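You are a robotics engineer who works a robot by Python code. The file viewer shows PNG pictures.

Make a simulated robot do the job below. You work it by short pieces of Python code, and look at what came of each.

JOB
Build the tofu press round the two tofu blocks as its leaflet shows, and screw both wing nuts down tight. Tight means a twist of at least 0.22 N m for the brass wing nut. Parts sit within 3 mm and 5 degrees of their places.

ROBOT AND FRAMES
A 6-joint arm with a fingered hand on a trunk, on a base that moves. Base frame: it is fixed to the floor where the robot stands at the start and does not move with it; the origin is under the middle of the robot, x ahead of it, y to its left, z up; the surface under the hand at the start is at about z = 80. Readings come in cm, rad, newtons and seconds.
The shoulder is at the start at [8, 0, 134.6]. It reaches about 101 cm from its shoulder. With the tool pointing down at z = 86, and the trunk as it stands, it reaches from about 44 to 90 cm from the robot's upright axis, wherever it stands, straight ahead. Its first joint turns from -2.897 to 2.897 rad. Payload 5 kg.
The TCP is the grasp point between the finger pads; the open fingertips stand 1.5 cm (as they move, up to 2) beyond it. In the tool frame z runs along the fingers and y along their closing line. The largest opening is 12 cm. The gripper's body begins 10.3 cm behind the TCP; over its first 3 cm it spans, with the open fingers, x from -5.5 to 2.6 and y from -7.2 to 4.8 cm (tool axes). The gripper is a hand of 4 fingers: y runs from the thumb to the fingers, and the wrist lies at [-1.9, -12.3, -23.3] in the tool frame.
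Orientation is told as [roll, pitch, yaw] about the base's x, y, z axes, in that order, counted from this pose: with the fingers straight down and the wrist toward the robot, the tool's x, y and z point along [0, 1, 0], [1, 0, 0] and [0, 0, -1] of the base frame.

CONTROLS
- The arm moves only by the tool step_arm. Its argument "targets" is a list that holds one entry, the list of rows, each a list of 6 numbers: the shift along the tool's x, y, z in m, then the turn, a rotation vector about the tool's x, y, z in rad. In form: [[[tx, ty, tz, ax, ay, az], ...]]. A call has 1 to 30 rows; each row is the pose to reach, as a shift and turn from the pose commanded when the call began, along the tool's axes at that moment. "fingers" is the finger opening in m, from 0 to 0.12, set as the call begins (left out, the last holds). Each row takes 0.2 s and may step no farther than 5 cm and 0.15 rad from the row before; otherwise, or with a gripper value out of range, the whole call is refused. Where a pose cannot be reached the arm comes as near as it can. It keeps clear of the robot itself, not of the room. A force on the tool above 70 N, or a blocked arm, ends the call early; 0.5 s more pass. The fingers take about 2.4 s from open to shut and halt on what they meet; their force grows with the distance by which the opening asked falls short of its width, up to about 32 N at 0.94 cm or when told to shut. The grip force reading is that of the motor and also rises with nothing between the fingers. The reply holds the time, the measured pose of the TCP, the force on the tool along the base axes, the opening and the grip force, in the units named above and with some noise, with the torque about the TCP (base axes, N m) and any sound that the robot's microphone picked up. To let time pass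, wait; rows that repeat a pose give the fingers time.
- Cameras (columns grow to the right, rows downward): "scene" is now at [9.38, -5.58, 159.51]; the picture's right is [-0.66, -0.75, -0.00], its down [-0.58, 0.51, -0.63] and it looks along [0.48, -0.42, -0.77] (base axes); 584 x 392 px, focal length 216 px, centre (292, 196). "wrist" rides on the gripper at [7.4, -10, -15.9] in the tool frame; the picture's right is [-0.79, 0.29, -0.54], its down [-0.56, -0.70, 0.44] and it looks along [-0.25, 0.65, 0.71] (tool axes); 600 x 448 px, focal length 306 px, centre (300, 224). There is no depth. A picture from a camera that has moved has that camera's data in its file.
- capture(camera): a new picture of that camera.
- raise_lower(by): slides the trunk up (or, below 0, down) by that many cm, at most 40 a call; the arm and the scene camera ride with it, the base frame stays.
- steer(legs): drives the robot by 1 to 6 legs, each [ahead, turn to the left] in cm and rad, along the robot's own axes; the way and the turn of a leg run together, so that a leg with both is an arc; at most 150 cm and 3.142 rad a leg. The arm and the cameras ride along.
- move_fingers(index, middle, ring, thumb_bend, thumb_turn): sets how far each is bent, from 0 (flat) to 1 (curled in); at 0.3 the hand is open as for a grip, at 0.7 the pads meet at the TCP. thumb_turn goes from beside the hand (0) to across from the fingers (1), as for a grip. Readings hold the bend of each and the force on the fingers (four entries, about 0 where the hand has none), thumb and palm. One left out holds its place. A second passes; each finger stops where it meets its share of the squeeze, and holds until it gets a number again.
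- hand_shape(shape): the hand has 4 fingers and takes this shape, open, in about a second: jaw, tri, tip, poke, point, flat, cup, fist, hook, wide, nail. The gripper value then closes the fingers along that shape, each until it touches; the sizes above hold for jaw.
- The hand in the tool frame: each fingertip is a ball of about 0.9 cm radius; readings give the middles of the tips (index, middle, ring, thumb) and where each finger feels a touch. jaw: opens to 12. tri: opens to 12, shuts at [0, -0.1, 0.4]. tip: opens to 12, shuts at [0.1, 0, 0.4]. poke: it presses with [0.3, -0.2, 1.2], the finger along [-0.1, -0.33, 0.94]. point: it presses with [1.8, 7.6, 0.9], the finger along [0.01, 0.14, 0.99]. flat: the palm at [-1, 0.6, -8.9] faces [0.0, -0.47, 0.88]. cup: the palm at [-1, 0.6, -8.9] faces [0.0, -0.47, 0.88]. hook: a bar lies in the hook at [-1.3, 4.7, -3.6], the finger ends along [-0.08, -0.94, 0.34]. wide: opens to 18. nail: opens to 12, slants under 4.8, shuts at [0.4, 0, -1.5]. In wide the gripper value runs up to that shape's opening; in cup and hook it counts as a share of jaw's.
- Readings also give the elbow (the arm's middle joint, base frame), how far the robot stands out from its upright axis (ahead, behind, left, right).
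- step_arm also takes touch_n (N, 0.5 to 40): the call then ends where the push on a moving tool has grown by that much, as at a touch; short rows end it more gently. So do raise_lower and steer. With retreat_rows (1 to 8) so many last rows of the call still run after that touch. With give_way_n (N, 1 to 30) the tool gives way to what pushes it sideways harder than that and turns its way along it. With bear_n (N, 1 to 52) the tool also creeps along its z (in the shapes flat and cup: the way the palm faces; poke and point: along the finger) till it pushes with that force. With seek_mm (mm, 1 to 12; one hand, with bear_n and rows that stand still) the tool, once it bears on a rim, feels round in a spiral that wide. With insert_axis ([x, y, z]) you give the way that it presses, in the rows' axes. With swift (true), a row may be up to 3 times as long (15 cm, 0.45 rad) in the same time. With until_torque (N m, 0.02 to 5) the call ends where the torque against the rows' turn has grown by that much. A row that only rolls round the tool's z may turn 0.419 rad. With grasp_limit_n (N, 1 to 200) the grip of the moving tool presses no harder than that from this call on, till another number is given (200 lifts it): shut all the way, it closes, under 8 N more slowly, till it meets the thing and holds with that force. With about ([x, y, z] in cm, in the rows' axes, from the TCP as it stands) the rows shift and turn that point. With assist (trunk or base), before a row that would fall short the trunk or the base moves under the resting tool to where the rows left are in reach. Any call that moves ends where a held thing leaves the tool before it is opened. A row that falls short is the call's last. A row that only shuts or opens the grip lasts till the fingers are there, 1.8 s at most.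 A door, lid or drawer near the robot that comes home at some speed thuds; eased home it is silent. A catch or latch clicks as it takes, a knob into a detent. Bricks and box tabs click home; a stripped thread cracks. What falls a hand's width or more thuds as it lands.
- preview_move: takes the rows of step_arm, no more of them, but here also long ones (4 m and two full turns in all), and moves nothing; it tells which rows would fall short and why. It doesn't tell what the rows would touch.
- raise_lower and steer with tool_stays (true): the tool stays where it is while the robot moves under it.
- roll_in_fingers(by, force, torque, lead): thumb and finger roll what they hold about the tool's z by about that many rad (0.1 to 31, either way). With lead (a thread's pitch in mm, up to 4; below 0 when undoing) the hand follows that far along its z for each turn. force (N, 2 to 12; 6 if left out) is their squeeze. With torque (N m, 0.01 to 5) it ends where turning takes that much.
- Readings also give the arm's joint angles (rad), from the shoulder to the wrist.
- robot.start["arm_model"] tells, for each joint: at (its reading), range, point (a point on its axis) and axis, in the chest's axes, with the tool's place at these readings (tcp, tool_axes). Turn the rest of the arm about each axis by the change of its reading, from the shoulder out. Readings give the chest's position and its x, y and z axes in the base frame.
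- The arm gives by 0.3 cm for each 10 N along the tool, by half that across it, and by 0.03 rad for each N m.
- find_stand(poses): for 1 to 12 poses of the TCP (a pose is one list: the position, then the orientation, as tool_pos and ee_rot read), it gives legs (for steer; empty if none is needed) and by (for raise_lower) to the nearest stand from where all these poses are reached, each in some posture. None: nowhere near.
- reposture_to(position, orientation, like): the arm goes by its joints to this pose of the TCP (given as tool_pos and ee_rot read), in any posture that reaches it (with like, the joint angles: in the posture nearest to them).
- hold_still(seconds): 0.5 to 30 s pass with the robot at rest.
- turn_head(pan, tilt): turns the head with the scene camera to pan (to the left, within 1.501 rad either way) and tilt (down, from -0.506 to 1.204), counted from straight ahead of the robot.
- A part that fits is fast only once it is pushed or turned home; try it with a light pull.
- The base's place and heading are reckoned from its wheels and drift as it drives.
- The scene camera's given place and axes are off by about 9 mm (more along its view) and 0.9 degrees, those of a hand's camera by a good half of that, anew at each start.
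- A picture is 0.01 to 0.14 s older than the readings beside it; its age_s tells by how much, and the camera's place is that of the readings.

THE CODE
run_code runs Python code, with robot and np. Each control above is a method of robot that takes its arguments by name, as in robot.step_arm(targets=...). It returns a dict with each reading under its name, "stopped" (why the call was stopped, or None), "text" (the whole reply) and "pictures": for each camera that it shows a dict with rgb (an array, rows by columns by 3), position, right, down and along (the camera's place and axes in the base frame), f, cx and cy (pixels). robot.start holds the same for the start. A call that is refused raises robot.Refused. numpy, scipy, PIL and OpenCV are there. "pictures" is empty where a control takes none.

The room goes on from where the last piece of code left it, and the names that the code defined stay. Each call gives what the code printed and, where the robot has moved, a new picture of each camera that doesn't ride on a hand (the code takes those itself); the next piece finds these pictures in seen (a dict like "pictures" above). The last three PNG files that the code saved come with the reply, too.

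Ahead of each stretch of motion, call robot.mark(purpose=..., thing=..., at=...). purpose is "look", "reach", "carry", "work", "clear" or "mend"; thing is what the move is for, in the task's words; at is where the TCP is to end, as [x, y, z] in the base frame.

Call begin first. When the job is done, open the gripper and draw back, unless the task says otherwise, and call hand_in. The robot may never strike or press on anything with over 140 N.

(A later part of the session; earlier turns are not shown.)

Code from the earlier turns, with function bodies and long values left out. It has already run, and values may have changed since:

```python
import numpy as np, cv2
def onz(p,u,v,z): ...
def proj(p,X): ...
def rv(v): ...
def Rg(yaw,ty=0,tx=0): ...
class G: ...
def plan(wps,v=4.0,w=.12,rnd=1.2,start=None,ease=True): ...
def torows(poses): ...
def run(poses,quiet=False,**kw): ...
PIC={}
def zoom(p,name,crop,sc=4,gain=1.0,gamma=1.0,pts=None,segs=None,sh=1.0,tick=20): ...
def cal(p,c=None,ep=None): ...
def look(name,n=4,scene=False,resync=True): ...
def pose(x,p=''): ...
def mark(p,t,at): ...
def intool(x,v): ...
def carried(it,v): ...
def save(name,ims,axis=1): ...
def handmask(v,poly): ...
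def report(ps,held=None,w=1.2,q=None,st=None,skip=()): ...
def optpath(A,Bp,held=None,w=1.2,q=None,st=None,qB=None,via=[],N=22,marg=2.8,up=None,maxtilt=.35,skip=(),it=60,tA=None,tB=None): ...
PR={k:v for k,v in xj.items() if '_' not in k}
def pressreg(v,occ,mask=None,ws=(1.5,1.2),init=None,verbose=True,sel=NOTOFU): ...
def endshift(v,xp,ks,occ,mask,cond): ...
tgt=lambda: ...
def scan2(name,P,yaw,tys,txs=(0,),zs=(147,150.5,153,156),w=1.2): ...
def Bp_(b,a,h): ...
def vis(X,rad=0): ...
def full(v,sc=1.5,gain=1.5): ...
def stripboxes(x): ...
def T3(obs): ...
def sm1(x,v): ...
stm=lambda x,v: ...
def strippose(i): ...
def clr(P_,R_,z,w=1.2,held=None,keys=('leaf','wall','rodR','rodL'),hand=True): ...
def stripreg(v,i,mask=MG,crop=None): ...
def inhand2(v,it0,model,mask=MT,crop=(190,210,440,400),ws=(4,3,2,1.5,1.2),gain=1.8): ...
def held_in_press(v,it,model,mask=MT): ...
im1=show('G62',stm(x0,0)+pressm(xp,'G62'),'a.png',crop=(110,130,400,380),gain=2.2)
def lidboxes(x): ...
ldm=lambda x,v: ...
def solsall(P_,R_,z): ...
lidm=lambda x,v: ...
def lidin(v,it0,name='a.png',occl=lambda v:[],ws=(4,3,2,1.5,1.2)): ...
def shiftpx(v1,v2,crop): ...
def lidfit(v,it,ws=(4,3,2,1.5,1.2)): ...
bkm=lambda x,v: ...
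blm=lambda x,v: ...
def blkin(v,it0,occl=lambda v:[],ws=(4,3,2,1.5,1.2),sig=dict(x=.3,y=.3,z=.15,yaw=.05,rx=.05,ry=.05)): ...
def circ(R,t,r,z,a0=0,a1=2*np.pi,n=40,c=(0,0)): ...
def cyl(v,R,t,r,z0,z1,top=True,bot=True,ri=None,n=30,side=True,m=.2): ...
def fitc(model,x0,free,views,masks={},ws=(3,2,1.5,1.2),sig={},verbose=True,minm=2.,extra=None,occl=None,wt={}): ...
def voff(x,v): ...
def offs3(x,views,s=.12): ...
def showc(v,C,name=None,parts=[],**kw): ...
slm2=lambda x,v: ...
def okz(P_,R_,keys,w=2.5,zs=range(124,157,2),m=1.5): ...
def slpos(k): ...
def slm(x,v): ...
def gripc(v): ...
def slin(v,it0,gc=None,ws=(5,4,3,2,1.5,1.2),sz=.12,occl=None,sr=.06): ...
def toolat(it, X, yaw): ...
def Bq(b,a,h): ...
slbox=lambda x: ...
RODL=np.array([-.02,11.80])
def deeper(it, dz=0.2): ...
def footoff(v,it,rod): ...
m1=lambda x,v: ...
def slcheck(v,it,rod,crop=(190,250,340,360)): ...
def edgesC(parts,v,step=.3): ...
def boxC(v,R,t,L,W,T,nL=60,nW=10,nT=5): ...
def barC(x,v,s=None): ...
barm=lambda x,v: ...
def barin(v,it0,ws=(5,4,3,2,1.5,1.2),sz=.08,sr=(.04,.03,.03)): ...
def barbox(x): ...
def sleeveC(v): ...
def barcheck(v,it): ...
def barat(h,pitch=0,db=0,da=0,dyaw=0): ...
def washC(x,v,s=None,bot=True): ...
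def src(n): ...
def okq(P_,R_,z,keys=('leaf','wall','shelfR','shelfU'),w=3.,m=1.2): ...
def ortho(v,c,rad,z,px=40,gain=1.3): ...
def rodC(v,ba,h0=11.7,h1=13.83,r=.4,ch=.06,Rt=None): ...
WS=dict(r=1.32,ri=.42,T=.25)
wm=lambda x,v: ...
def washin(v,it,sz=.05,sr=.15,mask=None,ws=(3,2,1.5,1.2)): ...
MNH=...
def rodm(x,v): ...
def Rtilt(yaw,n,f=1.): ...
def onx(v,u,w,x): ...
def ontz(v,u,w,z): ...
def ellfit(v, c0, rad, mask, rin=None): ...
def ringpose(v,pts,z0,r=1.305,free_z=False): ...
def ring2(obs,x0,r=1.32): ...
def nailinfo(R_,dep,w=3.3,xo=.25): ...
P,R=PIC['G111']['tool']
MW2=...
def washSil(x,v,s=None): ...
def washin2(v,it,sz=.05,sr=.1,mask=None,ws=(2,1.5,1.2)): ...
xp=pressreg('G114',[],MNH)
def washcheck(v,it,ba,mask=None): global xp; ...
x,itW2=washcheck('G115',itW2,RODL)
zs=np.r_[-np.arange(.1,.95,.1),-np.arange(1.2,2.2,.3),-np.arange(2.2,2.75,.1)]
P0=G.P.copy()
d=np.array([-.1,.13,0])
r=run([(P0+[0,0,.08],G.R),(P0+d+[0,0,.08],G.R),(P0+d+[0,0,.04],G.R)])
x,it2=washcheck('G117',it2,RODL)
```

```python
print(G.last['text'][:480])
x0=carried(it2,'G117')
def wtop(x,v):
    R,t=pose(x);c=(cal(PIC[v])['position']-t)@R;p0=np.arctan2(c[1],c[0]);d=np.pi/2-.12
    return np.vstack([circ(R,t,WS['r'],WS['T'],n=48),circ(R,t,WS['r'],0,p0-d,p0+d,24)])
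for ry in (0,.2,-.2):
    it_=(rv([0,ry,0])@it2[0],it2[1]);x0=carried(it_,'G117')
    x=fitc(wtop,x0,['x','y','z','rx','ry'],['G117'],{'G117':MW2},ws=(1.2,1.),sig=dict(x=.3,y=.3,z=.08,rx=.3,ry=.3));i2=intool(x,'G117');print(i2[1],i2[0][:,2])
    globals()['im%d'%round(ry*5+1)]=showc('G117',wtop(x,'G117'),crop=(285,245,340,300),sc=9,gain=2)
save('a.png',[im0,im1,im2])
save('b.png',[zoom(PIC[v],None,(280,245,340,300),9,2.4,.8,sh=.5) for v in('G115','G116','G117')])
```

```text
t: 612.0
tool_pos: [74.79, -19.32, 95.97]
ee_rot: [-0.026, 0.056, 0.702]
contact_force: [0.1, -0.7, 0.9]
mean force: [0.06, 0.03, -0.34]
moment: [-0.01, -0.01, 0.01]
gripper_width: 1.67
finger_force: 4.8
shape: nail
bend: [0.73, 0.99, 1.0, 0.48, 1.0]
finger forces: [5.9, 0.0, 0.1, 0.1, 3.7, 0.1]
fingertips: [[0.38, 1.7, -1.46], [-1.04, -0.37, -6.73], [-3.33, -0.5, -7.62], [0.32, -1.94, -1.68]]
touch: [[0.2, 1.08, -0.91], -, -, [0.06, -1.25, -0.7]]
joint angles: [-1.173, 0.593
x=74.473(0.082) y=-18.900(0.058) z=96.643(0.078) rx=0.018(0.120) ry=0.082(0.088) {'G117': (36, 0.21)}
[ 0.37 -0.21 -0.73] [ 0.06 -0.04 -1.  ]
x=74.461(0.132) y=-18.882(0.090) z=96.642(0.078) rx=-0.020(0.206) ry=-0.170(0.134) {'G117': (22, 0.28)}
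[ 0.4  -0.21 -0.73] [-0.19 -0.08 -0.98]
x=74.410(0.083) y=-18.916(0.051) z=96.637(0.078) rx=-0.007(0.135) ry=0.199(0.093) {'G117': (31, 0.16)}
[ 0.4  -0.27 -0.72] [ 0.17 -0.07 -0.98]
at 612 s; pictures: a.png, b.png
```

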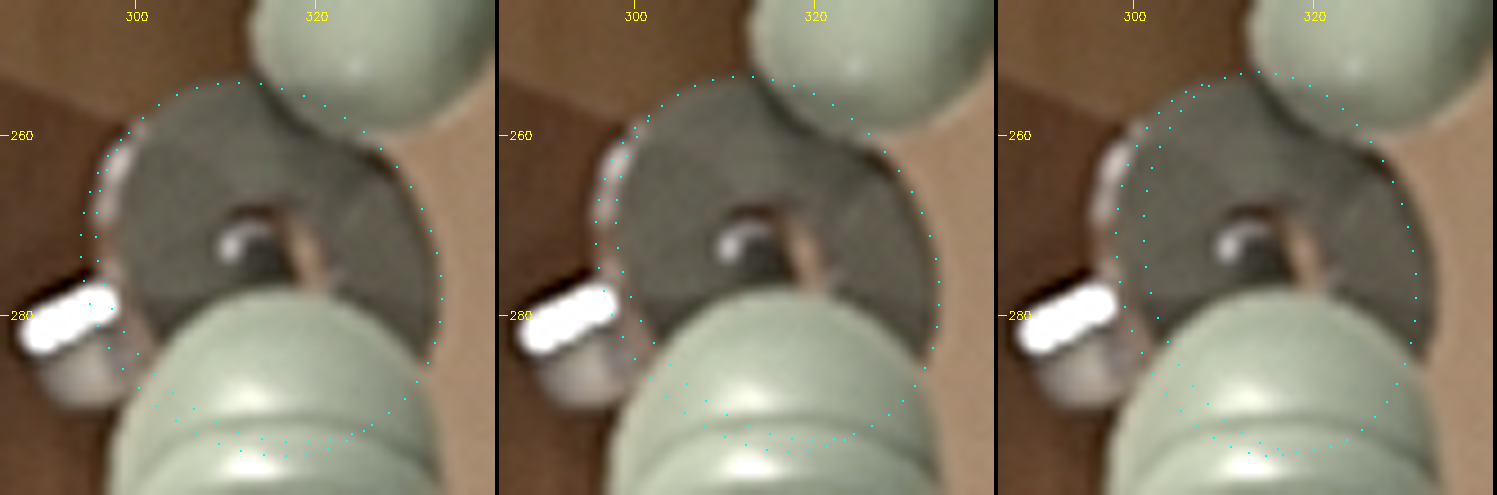

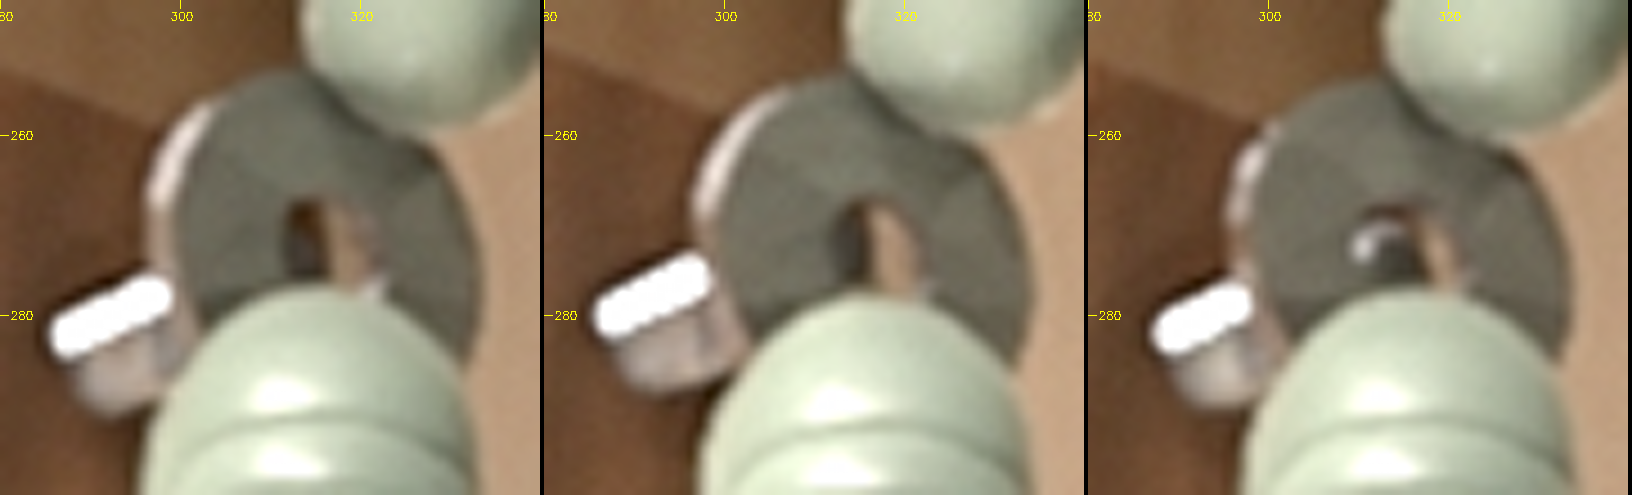

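```python
P0=G.P.copy();d=np.array([0,0,0])
zs=np.r_[-np.arange(.1,.65,.1),-np.arange(.9,2.,.3),-np.arange(2.,2.55,.1)]
r=run([(P0+d+[0,0,z],G.R) for z in zs],touch_n=2.);print(r['stopped'])
look('G118');x,it2=washcheck('G118',it2,RODL)
```

```text
t 616.0 pos [74.85, -19.18, 93.67] rot [-0.024, 0.055, 0.702] F [0.3, -0.8, 0.6] M [0.05, 0.02, 0.0] w 1.71 ff [6.6, 0.0, 0.0, 0.0, 4.7, 0.0] q [-1.173, 0.611, 0.0, 0.88, 0.387, -1.023, -0.787] z 155.44
  >> touch: [[0.22, 0.93, -0.87], -, -, [0.27, -1.41, -0.72]]
  >> stopped in row 16: the force on the tool changed by as much as was asked; the commanded pose now lies on the row's line, as far along as the tool got
stopped in row 16: the force on the tool changed by as much as was asked; the commanded pose now lies on the row's line, as far along as the tool got
G118 cam [ 74.91 -19.1   93.74] [-0.0252, 0.0578, 0.7009] read [74.86, -19.18, 93.67] [-0.024, 0.055, 0.702] w 1.71 tips [[0.45, 1.64, -1.42], [-1.04, -0.37, -6.73], [-3.33, -0.5, -7.62], [0.26, -2.01, -1.65]] ff [6.7, 0.0, 0.0, 0.0, 4.7, 0.0] meanF [-0.29, -0.5, 1.1] M [0.03, 0.01, 0.02]
x=74.449(0.058) y=-18.916(0.054) z=94.471(0.030) rx=-0.012(0.037) ry=0.037(0.037) {'G118': (33, 0.28)}
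in hand t [ 0.43 -0.28 -0.73] normal [ 0.01 -0.07 -1.  ]
G118_x=0.040(0.027) G118_y=0.051(0.026) G118_z=0.093(0.066) G118_i=-0.001(0.003) G118_j=0.000(0.003) G118_k=0.000(0.002) {'G118': (642, 0.48)}
washer [ 74.45 -18.92  94.47] rod(reg) [ 74.57 -18.97  96.61] diff [-0.12  0.05 -2.14] regoff [0.04 0.05 0.09]
at 617 s; pictures: scene, a.png
```

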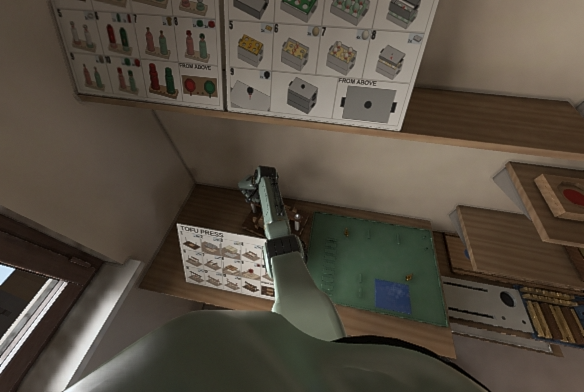

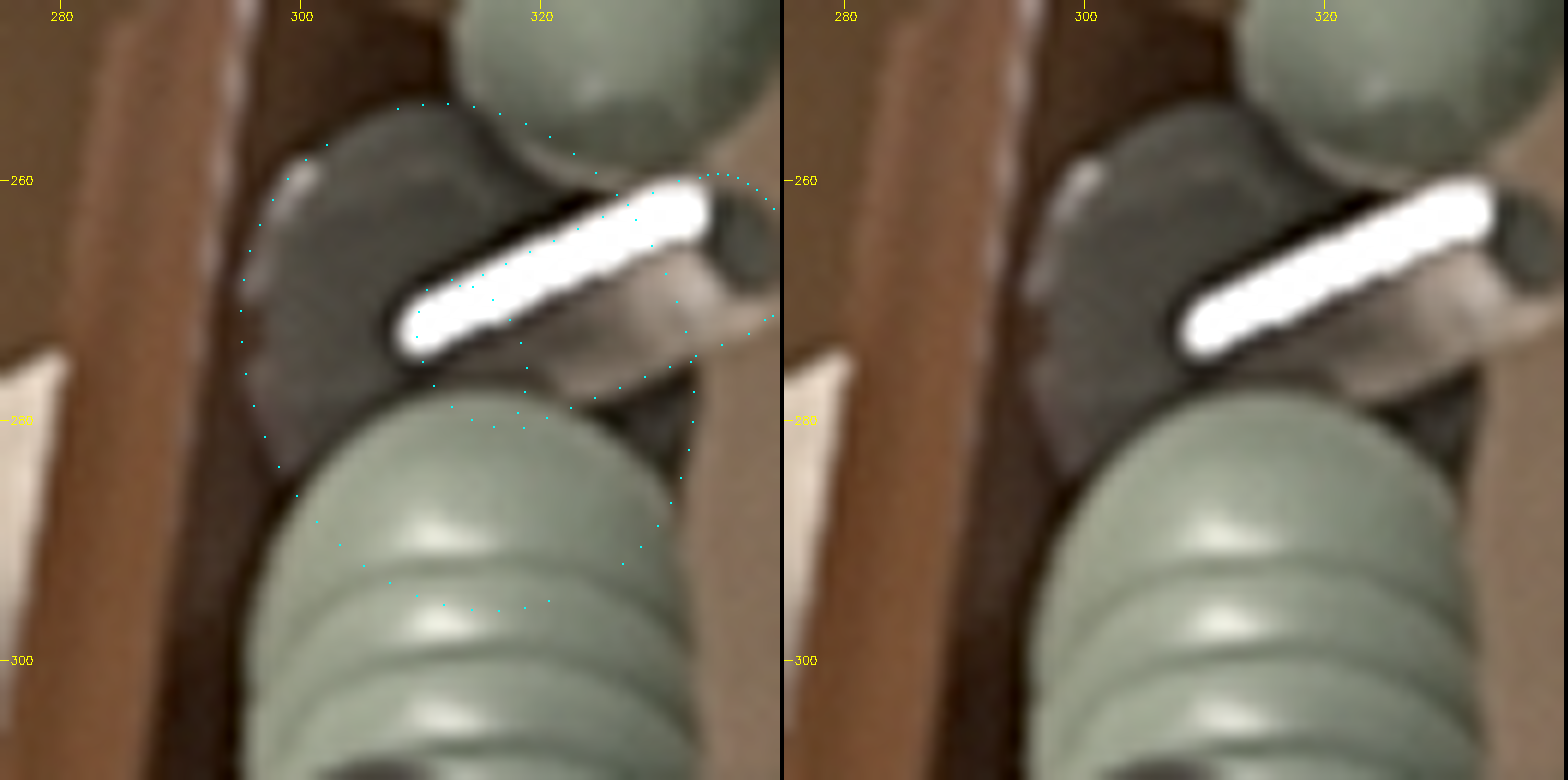

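```python
P0=G.P.copy()
mark('clear','washer',P0+[0,0,3.8])
r=run([(P0,G.R)]*3+[(P0+[0,0,z],G.R) for z in(.4,1.3,2.6,3.8)],fingers=.034)
look('G119');save('a.png',zoom(PIC['G119'],None,(200,230,350,350),7,1.6,.8))
NS=dict(r=.93,T=1.2,ri=.38)
def hubC(x,v,s=None,bot=True):
    s=s or x;R,t=pose(x);return cyl(v,R,t+voff(x,v),s['r'],0,s['T'],side=False,ri=s['ri'],bot=bot)
vv=['W8','W9','W10','W7','G95','G94','G88']
x0=dict(x=54.94,y=-61.67,z=80.86,yaw=0.,rx=0.,ry=0.,**NS);x0,ks,sg_=offs3(x0,vv,.12)
nx=fitc(hubC,x0,['x','y','r','T','ri']+ks,vv,{},ws=(4,3,2,1.5),sig=sg_)
save('b.png',[showc(v,hubC(nx,v),sc=8,gain=1.8) for v in ['W8','W10','G95','G88']])
```

```text
t 619.2 pos [74.87, -19.27, 97.46] rot [-0.025, 0.055, 0.702] F [0.1, -0.2, 0.3] M [0.01, -0.01, -0.04] w 3.53 ff [0.0, 0.0, 0.0, 0.1, 0.0, 0.0] q [-1.171, 0.59, 0.0, 1.03, 0.363, -1.143, -0.735] z 155.44
G119 cam [ 74.82 -19.19  97.5 ] [-0.0232, 0.0573, 0.7018] read [74.85, -19.3, 97.45] [-0.024, 0.055, 0.702] w 3.53 tips [[0.34, 2.59, -1.51], [-1.05, -0.35, -5.62], [-3.28, -0.78, -6.6], [0.3, -2.72, -1.64]] ff [0.1, 0.0, 0.1, 0.0, 0.0, 0.0] meanF [-0.01, 0.25, 0.05] M [0.04, 0.01, 0.02]
x=54.899(0.049) y=-61.569(0.077) r=0.913(0.018) T=1.143(0.036) ri=0.379(0.018) {'W8': (74, 0.14), 'W9': (74, 0.12), 'W10': (71, 0.1), 'W7': (69, 0.08), 'G95': (76, 0.17), 'G94': (75, 0.17), 'G88': (76, 0.16)}
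at 620 s; pictures: scene, a.png, b.png
```

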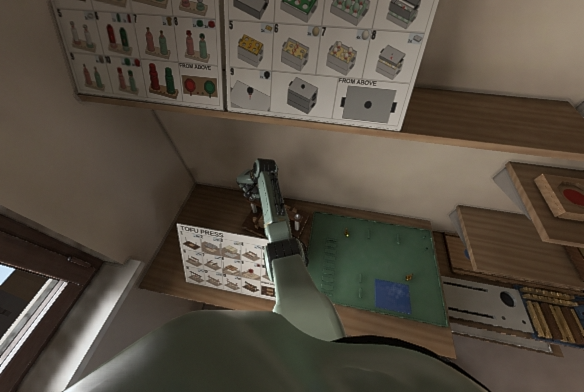

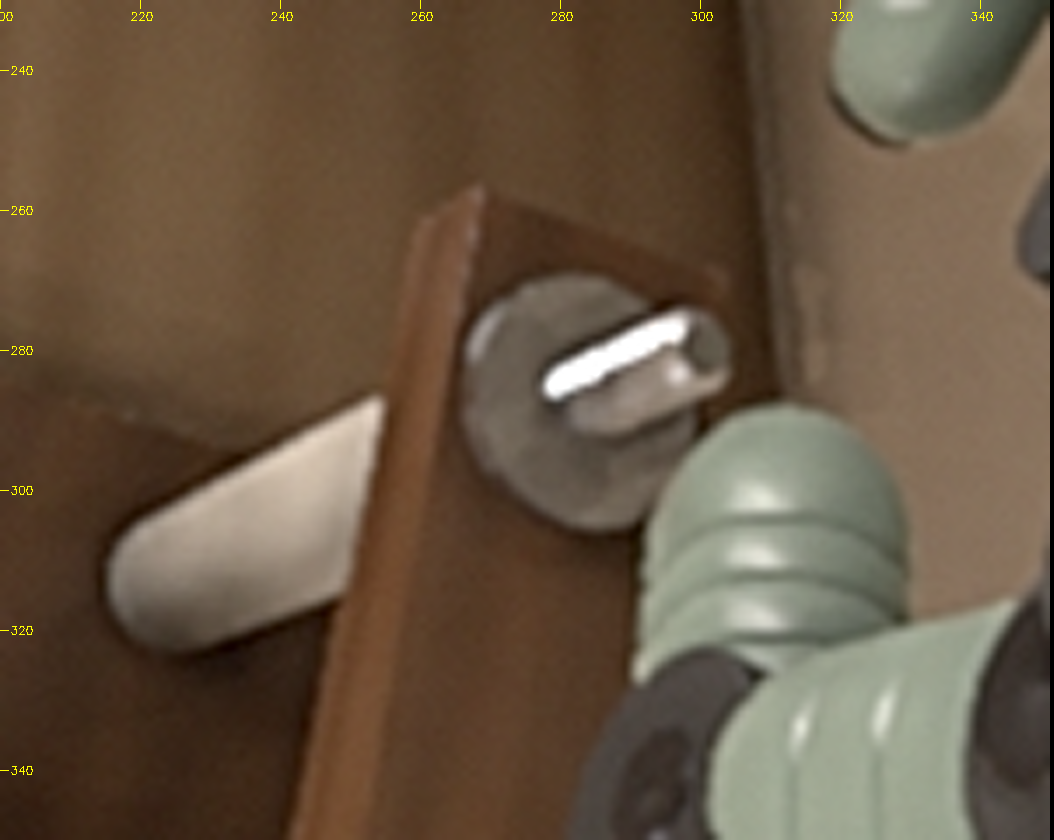

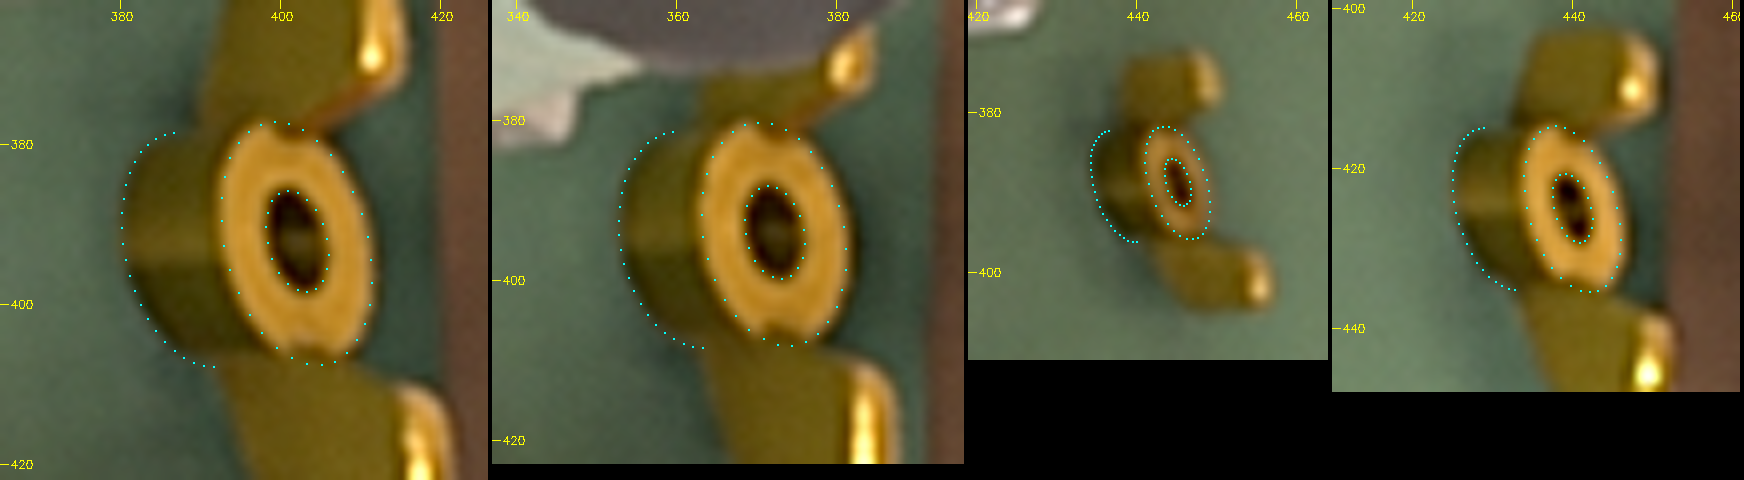

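```python
NS=dict(r=.913,T=1.14,ri=.38)
def tipsat(v,pp,z,off=0): return np.array([onz(cal(PIC[v]),*p,z)-off for p in pp])
a=tipsat('W8',[(412.3,365.5),(417.8,420)],83.1,voff(nx,'W8'));print(a,np.arctan2(*(a[0]-a[1])[1::-1]),a.mean(0))
a=tipsat('G95',[(449,376),(455.3,401)],83.1,voff(nx,'G95'));print(a,np.arctan2(*(a[0]-a[1])[1::-1]),a.mean(0))
def rect(v,x,yaw,yoff,px=150):
    cam=cal(PIC[v]);t=pose(x)[1]+voff(x,v);e=np.array([np.cos(yaw),np.sin(yaw),0]);n=np.array([-e[1],e[0],0]);n*=np.sign((cam['position']-t)@n)
    s,h=np.meshgrid(np.arange(-2.8,2.8,1/px),np.arange(2.8,-.3,-1/px));X=t+s[...,None]*e+h[...,None]*[0,0,1]+n*yoff
    uv=proj(cam,X).astype(np.float32)-.5;im=np.clip(cv2.remap(PIC[v]['rgbf'],uv[...,0],uv[...,1],cv2.INTER_CUBIC)*2,0,255).astype(np.uint8)
    for k in np.arange(-2.5,2.6,.5): cv2.line(im,(int((k+2.8)*px),0),(int((k+2.8)*px),im.shape[0]),(0,200,255) if k%1==0 else (0,90,120),1)
    for k in np.arange(0,2.6,.5): cv2.line(im,(0,int((2.8-k)*px)),(im.shape[1],int((2.8-k)*px)),(0,200,255) if k%1==0 else (0,90,120),1)
    return im
yw=np.arctan2(*(a[0]-a[1])[1::-1])
save('a.png',[rect('W8',nx,yw,.2),rect('G95',nx,yw,.2)])
```

```text
[[ 56.44 -61.83  83.14]
 [ 53.34 -61.16  83.14]] -0.21457288694415322 [ 54.89 -61.49  83.14]
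[[ 56.44 -61.98  83.08]
 [ 53.33 -61.28  83.08]] -0.2226692736496414 [ 54.89 -61.63  83.08]
at 620 s; pictures: a.png
```

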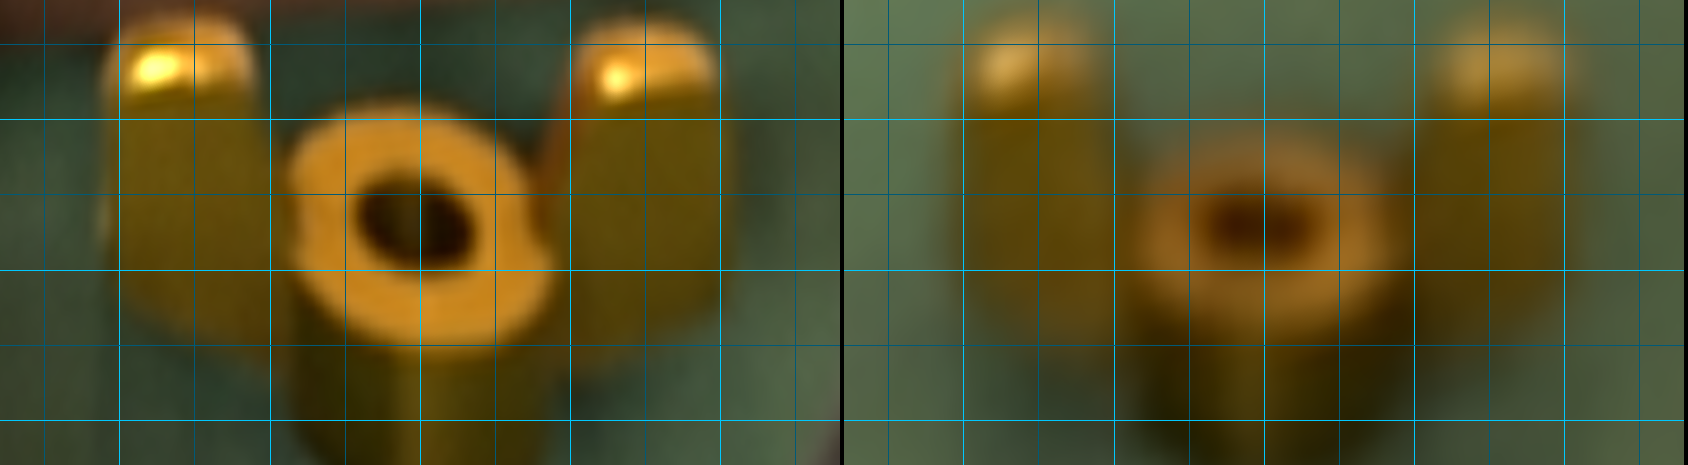

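```python
G.reg=pose(PR)
N1=np.array([54.9,-61.6,80.86]);Rn1=Rg(-.22-np.pi/2)
Pg=N1-Rn1@[.32,-.05,-.55];HB=(Pg+[0,0,3.0],Rn1)
ps=optpath((G.P,G.R),HB,None,3.3,N=22,marg=2.6,via=[(np.array([65,-40,101.]),Rg(-.55))],skip=('desk','nut1'))
path=plan(ps[1:],v=4.,w=.135,rnd=1.0)
ok=report(path,None,3.3);print(ok);print(np.round([p[0] for p in path],1))
pv=robot.preview_move(targets=[torows(path)])['text'];print(pv[:200])
if ok and pv.startswith('every row'):
    mark('reach','wing nut',Pg);r=run(path,fingers=.031);look('G120');save('a.png',zoom(PIC['G120'],None,(230,210,380,360),7,1.5,.8))
```

```text
opt cost 39.3 pen 0.28
rows 21 mdq 0.13 q4min 0.87 |q6|max 1.28 {'desk': '0.5(row20,hand0)', 'rack': '0.5(row20,hand0)', 'rodR': '2.9(row11,hand1)', 'rodL': '0.8(row0,hand6)', 'wall': '3.0(row4,hand14)', 'slL': '3.7(row0,hand6)', 'slR': '3.8(row11,hand0)', 'nut1': '-0.8(row20,hand7)', 'bar': '1.9(row0,hand6)'} qend [-0.75  0.42  0.    0.87 -0.68 -1.25  1.62]
True
[[ 74.9 -19.7  97.8]
 [ 75.2 -21.3  98.4]
 [ 75.3 -23.5  99.2]
 [ 75.  -25.8  99.7]
 [ 74.4 -28.1  99.9]
 [ 73.6 -30.5  99.8]
 [ 72.5 -32.8  99.6]
 [ 71.3 -35.1  99.2]
 [ 70.1 -37.4  98.6]
 [ 68.8 -39.7  97.8]
 [ 67.4 -42.   96.8]
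 [ 66.  -44.3  95.7]
 [ 64.7 -46.5  94.5]
 [ 63.3 -48.7  93.1]
 [ 61.9 -50.9  91.6]
 [ 60.5 -53.1  90. ]
 [ 59.  -55.2  88.3]
 [ 57.5 -57.4  86.6]
 [ 56.  -59.5  84.9]
 [ 55.  -61.1  83.7]
 [ 54.6 -61.6  83.3]]
every row is in reach
fingertips at the last pose, as now bent (base frame): [[54.3, -64.1, 84.5], [53.6, -60.9, 88.6], [51.5, -60.0, 89.6], [55.5, -58.9, 84.6]]
t 624.4 pos [54.53, -61.39, 83.0] rot [-0.001, 0.005, -1.792] F [0.4, 0.4, -0.8] M [0.01, 0.03, -0.01] w 3.05 ff [0.0, 0.1, 0.0, 0.0, 0.0, 0.1] q [-0.747, 0.417, 0.0, 0.866, -0.672, -1.251, 1.623] z 155.44
G120 cam [ 54.52 -61.58  83.18] [0.0013, 0.006, -1.7917] read [54.52, -61.5, 83.02] [-0.001, 0.001, -1.791] w 3.05 tips [[0.47, 2.42, -1.56], [-1.18, -0.43, -5.48], [-3.27, -0.81, -6.53], [0.25, -2.63, -1.58]] ff [0.0, 0.0, 0.1, 0.0, 0.0, 0.0] meanF [0.09, -0.03, 0.02] M [-0.01, 0.01, 0.03]
at 625 s; pictures: scene, a.png
```

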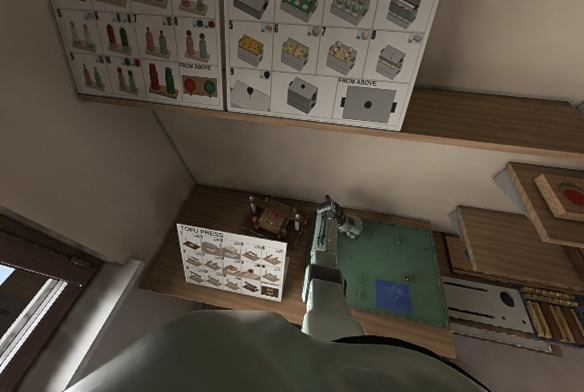

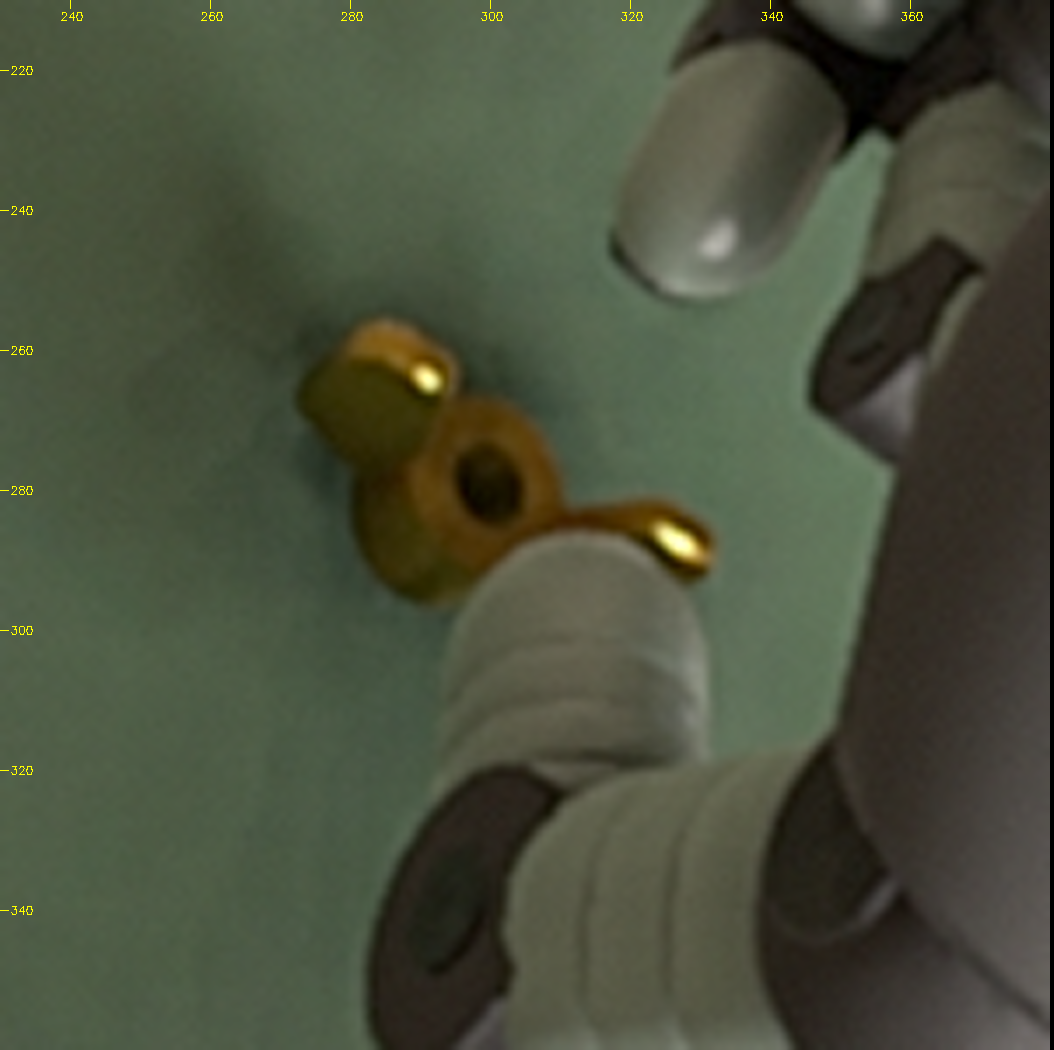

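```python
from scipy.spatial import ConvexHull
WO=np.array([(.8,.25),(2.05,.8),(2.05,2.1),(1.88,2.28),(1.25,2.28),(1.1,2.1),(.8,1.14)]);WT=.2
def nutparts():
    a=np.linspace(0,2*np.pi,36,endpoint=False);hub=np.vstack([np.c_[NS['r']*np.cos(a),NS['r']*np.sin(a),np.full(36,z)] for z in(0,NS['T'])])
    c=WO.mean(0);Wi=WO-.06*(WO-c)/np.linalg.norm(WO-c,axis=1)[:,None]
    wing=lambda s:np.vstack([np.c_[s*W_[:,0],np.full(len(W_),y),W_[:,1]] for W_,y in((Wi,-WT),(Wi,WT),(WO,-WT+.07),(WO,WT-.07))])
    return [hub,wing(1),wing(-1)]
def nutloc(x,v,step=.12):
    R,t=pose(x);t=t+voff(x,v);cam=cal(PIC[v]);ps=nutparts();hs=[];cl=(cam['position']-t)@R
    for p in ps:
        uv=proj(cam,p@R.T+t);h=ConvexHull(uv);hs.append((p[h.vertices],h.equations))
    o=[]
    for k,(V_,_) in enumerate(hs):
        for a,b in zip(V_,np.roll(V_,-1,0)):
            L=np.linalg.norm(b-a);n=max(1,int(L/step))
            if L<.05: continue
            for f in (np.arange(n)+.5)/n:
                X=a+f*(b-a);uv=proj(cam,X@R.T+t)
                if all((hs[j][1]@np.r_[uv,1]).max()>1. for j in range(3) if j!=k): o.append(np.r_[X,(b-a)/L])
    near_=1 if cl[0]>0 else 2
    for c in circ(np.eye(3),np.zeros(3),NS['ri'],NS['T'],n=16):
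        if (hs[near_][1]@np.r_[proj(cam,c[:3]@R.T+t),1]).max()>1: o.append(c)
    return np.array(o)
NL={}
def nutm(x,v):
    R,t=pose(x);L=NL[v];return np.c_[L[:,:3]@R.T+t+voff(x,v),L[:,3:]@R.T]
def nutfit(x0,free,v,mask,wss=((4,3),(2,1.5),(1.2,)),sig={},extra=None):
    x=dict(x0)
    for i,ws in enumerate(wss):
        NL[v]=nutloc(x,v);x1=x
        pri=lambda y:np.r_[[(y[k]-x0[k])/sig[k] for k in free if k in sig],extra(y) if extra else []]
        x=fitc(nutm,x,free,[v],{v:mask},ws=ws,verbose=i==len(wss)-1,extra=pri)
    return x
M120=handmask('G120',[(290,330),(292,305),(298,292),(306,286),(314,284.5),(322,286),(328,293),(333,305),(333,330)])
x0=dict(x=54.9,y=-61.6,z=80.86,yaw=-.22,rx=0.,ry=0.)
xn=nutfit(x0,['x','y','yaw'],'G120',M120)
P,R=PIC['G120']['tool'];print('in tool',(pose(xn)[1]-P)@R,xn['yaw'])
save('a.png',showc('G120',nutm(xn,'G120'),sc=12))
```

```text
Traceback (most recent call last):
  File "code347", line 34, in <module>
    M120=handmask('G120',[(290,330),(292,305),(298,292),(306,286),(314,284.5),(322,286),(328,293),(333,305),(333,330)])
  File "code111", line 12, in handmask
    m=np.zeros((448,600),np.uint8);cv2.fillPoly(m,[np.array(poly)],1);return m>0
                                   ~~~~~~~~~~~~^^^^^^^^^^^^^^^^^^^^^^
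cv2.error: OpenCV(4.12.0) /io/opencv/modules/imgproc/src/drawing.cpp:2426: error: (-215:Assertion failed) p.checkVector(2, CV_32S) > 0 in function 'fillPoly'
at 625 s; pictures: none, as the robot has not moved
```

```python
M120=handmask('G120',[(290,330),(292,305),(298,292),(306,286),(314,284),(322,286),(328,293),(333,305),(333,330)])
x0=dict(x=54.9,y=-61.6,z=80.86,yaw=-.22,rx=0.,ry=0.)
xn=nutfit(x0,['x','y','yaw'],'G120',M120)
P,R=PIC['G120']['tool'];print('in tool',(pose(xn)[1]-P)@R,xn['yaw'])
save('a.png',showc('G120',nutm(xn,'G120'),sc=12))
```

```text
x=54.824(0.033) y=-61.827(0.030) yaw=-0.235(0.027) {'G120': (87, 0.24)}
in tool [0.35 0.19 2.32] -0.23490740421184864
at 625 s; pictures: a.png
```

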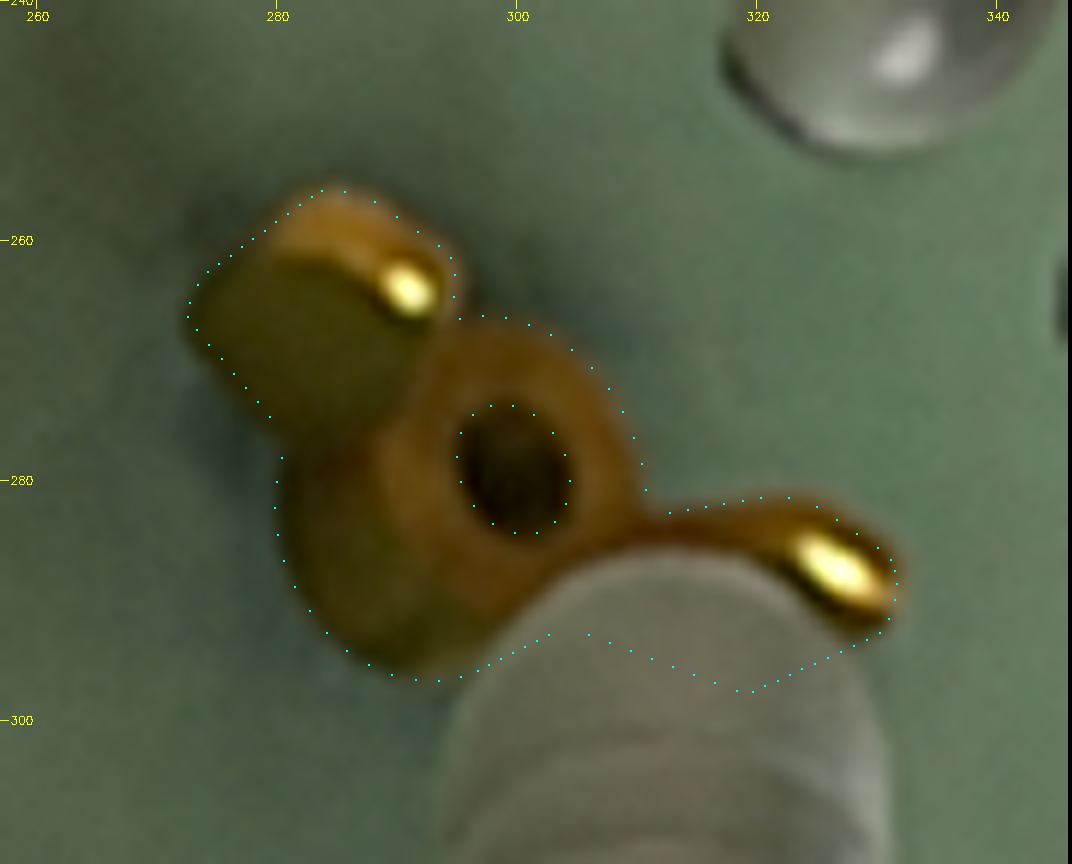

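```python
P0,Ra=G.P.copy(),G.R.copy();Rb_=Rg(-.23-np.pi/2)
q=lambda z:(P0+Ra@[.03,.25,0]+[0,0,-z],Rb_)
r=run([q(z) for z in(.5,1.1,1.7,2.2,2.5,2.65,2.75,2.85,2.95,3.05)],touch_n=2.);print(r['text'][:460])
look('G121')
M121=M120|handmask('G121',[(316,245),(322,215),(360,215),(345,248),(335,256),(322,254)])
x0=dict(xn);xn=nutfit(x0,['x','y','yaw'],'G121',M121)
P,R=PIC['G121']['tool'];print('in tool',(pose(xn)[1]-P)@R,xn['yaw'])
save('a.png',showc('G121',nutm(xn,'G121'),sc=12))
```

```text
t 627.2 pos [54.49, -61.7, 80.52] rot [0.001, -0.004, -1.799] F [-0.3, -0.8, 2.1] M [0.02, 0.0, 0.01] w 3.05 ff [0.1, 1.3, 0.0, 0.0, 0.0, 0.0] q [-0.747, 0.48, 0.0, 0.668, -0.716, -1.152, 1.724] z 155.44
  >> touch: [-, [-1.23, 0.03, -2.71], -, -]
  >> stopped in row 9: the force on the tool changed by as much as was asked; the commanded pose now lies on the row's line, as far along as the tool got
t: 627.2
tool_pos: [54.49, -61.7, 80.52]
ee_rot: [0.001, -0.004, -1.799]
contact_force: [-0.3, -0.8, 2.1]
moment: [0.02, 0.0, 0.01]
gripper_width: 3.05
finger_force: 0.0
shape: nail
bend: [0.71, 0.93, 0.95, 0.48, 1.0]
finger forces: [0.1, 1.3, 0.0, 0.0, 0.0, 0.0]
fingertips: [[0.47, 2.42, -1.56], [-1.09, -0.4, -5.61], [-3.27, -0.81, -6.53], [0.25, -2.63, -1.58]]
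touch: [-, [-1.23, 0.03, -2.71], -, -]
joint angles: [-0.747, 0.48, 0.0, 0.668, -0.716, -1.152,
G121 cam [ 54.55 -61.82  80.47] [-0.0009, -0.0028, -1.7998] read [54.5, -61.69, 80.52] [0.001, -0.004, -1.799] w 3.05 tips [[0.47, 2.42, -1.56], [-1.21, -0.37, -5.48], [-3.27, -0.81, -6.53], [0.25, -2.63, -1.58]] ff [0.1, 0.9, 0.0, 0.0, 0.0, 0.1] meanF [-0.4, -0.07, 1.32] M [0.0, -0.01, 0.02]
x=54.860(0.044) y=-61.715(0.035) yaw=-0.242(0.027) {'G121': (84, 0.22)}
in tool [ 0.28 -0.17 -0.39] -0.24152412585987892
at 628 s; pictures: scene, a.png
```

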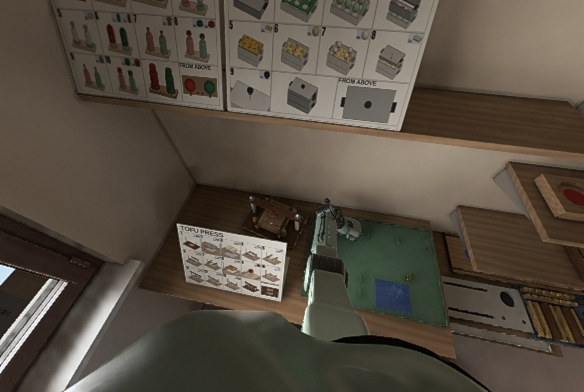

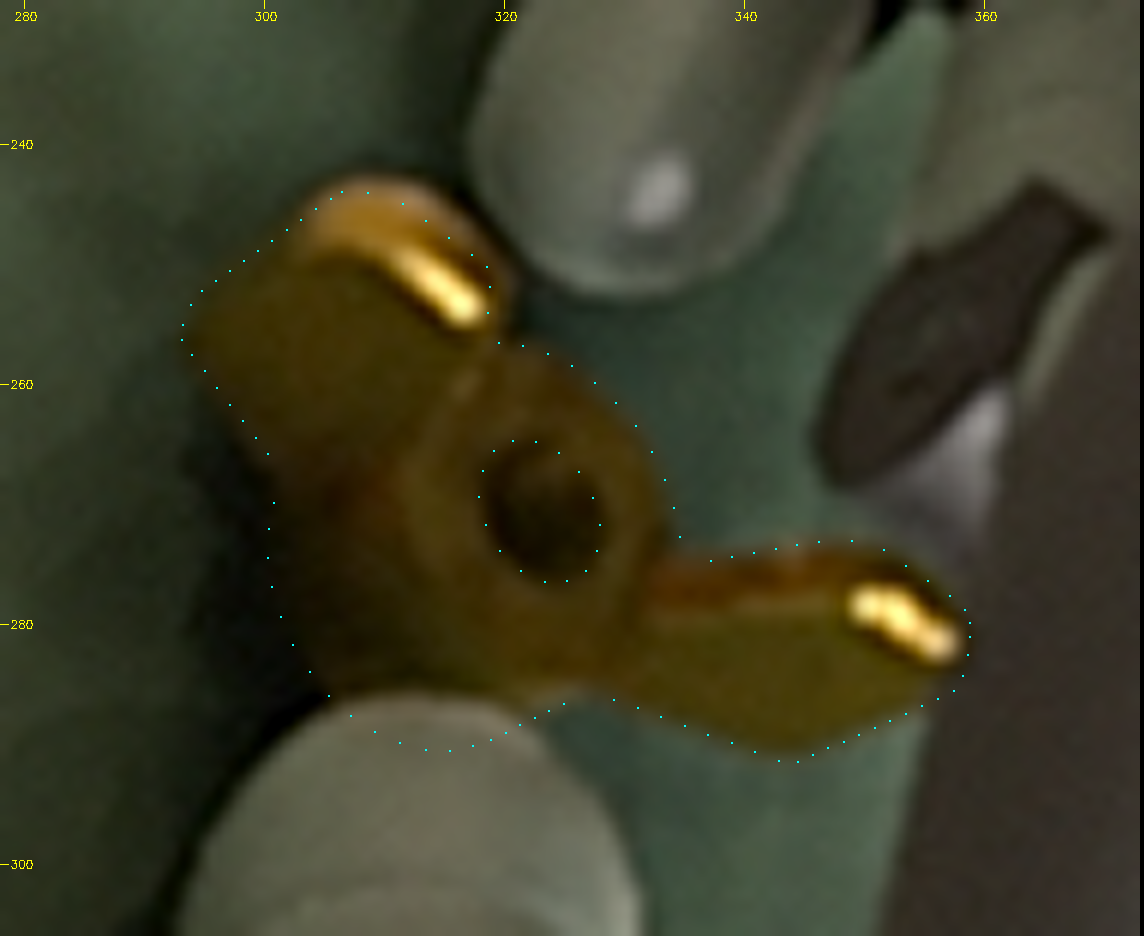

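```python
P0=G.P+G.R@[-.04,0,0]
r=run([(P0,G.R)]*6,fingers=0.,grasp_limit_n=4,bear_n=2);print(r['text'][:520])
r=run([(G.P,G.R)]*4,bear_n=5);print(r['text'][:520])
look('G122')
M122=handmask('G122',[(293,318),(296,296),(301,283),(308,278),(316,276),(326,278),(333,286),(337,305),(300,330)])
save('a.png',zoom(PIC['G122'],None,(280,225,375,310),11,2,.8))
```

```text
t 631.0 pos [54.52, -61.75, 80.22] rot [0.003, -0.004, -1.799] F [0.8, -0.8, 1.5] M [0.0, -0.01, 0.01] w 1.32 ff [3.9, 0.0, 0.1, 0.0, 3.8, 0.1] q [-0.747, 0.487, 0.0, 0.653, -0.719, -1.145, 1.733] z 155.44
  >> mean force: [-0.56, 0.47, 2.2]
  >> touch: [[0.29, 0.76, -1.26], -, -, [0.37, -1.03, -1.71]]
t: 631.0
tool_pos: [54.52, -61.75, 80.22]
ee_rot: [0.003, -0.004, -1.799]
contact_force: [0.8, -0.8, 1.5]
mean force: [-0.56, 0.47, 2.2]
moment: [0.0, -0.01, 0.01]
gripper_width: 1.32
finger_force: 4.5
shape: nail
bend: [0.74, 0.98, 0.99, 0.48, 1.0]
finger forces: [3.9, 0.0, 0.1, 0.0, 3.8, 0.1]
fingertips: [[0.55, 1.29, -1.44], [-1.24, -0.31, -6.45], [-3.31, -0.67, -7.3], [0.3, -1.91, -1.7]]
touch: [[0.29, 0.76, -1.26], -, -, [0.37, -1.03, -1.71]]
joint angles: [-0.747, 0.487, 0.0, 0.653, -0.719, -1.145, 1.733]
elb
t 632.0 pos [54.54, -61.66, 80.1] rot [0.0, -0.006, -1.799] F [-1.6, 0.7, 4.6] M [-0.05, -0.02, -0.03] w 1.31 ff [5.7, 0.0, 0.0, 0.0, 5.3, 0.0] q [-0.747, 0.494, 0.0, 0.637, -0.723, -1.138, 1.74] z 155.4
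  >> mean force: [-0.2, 0.15, 3.3]
  >> touch: [[0.28, 0.69, -1.1], -, -, [0.37, -1.05, -1.68]]
t: 632.0
tool_pos: [54.54, -61.66, 80.1]
ee_rot: [0.0, -0.006, -1.799]
contact_force: [-1.6, 0.7, 4.6]
mean force: [-0.2, 0.15, 3.3]
moment: [-0.05, -0.02, -0.03]
gripper_width: 1.31
finger_force: 4.0
shape: nail
bend: [0.74, 0.98, 0.99, 0.48, 1.0]
finger forces: [5.7, 0.0, 0.0, 0.0, 5.3, 0.0]
fingertips: [[0.55, 1.29, -1.44], [-1.24, -0.31, -6.45], [-3.31, -0.67, -7.3], [0.3, -1.91, -1.7]]
touch: [[0.28, 0.69, -1.1], -, -, [0.37, -1.05, -1.68]]
joint angles: [-0.747, 0.494, 0.0, 0.637, -0.723, -1.138, 1.74]
elbow:
G122 cam [ 54.51 -61.88  80.22] [-0.0003, -0.0036, -1.7987] read [54.54, -61.66, 80.1] [0.0, -0.006, -1.799] w 1.32 tips [[0.55, 1.29, -1.44], [-1.24, -0.31, -6.45], [-3.31, -0.67, -7.3], [0.3, -1.91, -1.7]] ff [5.4, 0.0, 0.1, 0.0, 5.2, 0.1] meanF [-0.77, 0.7, 4.78] M [0.0, -0.04, -0.05]
at 633 s; pictures: scene, a.png
```

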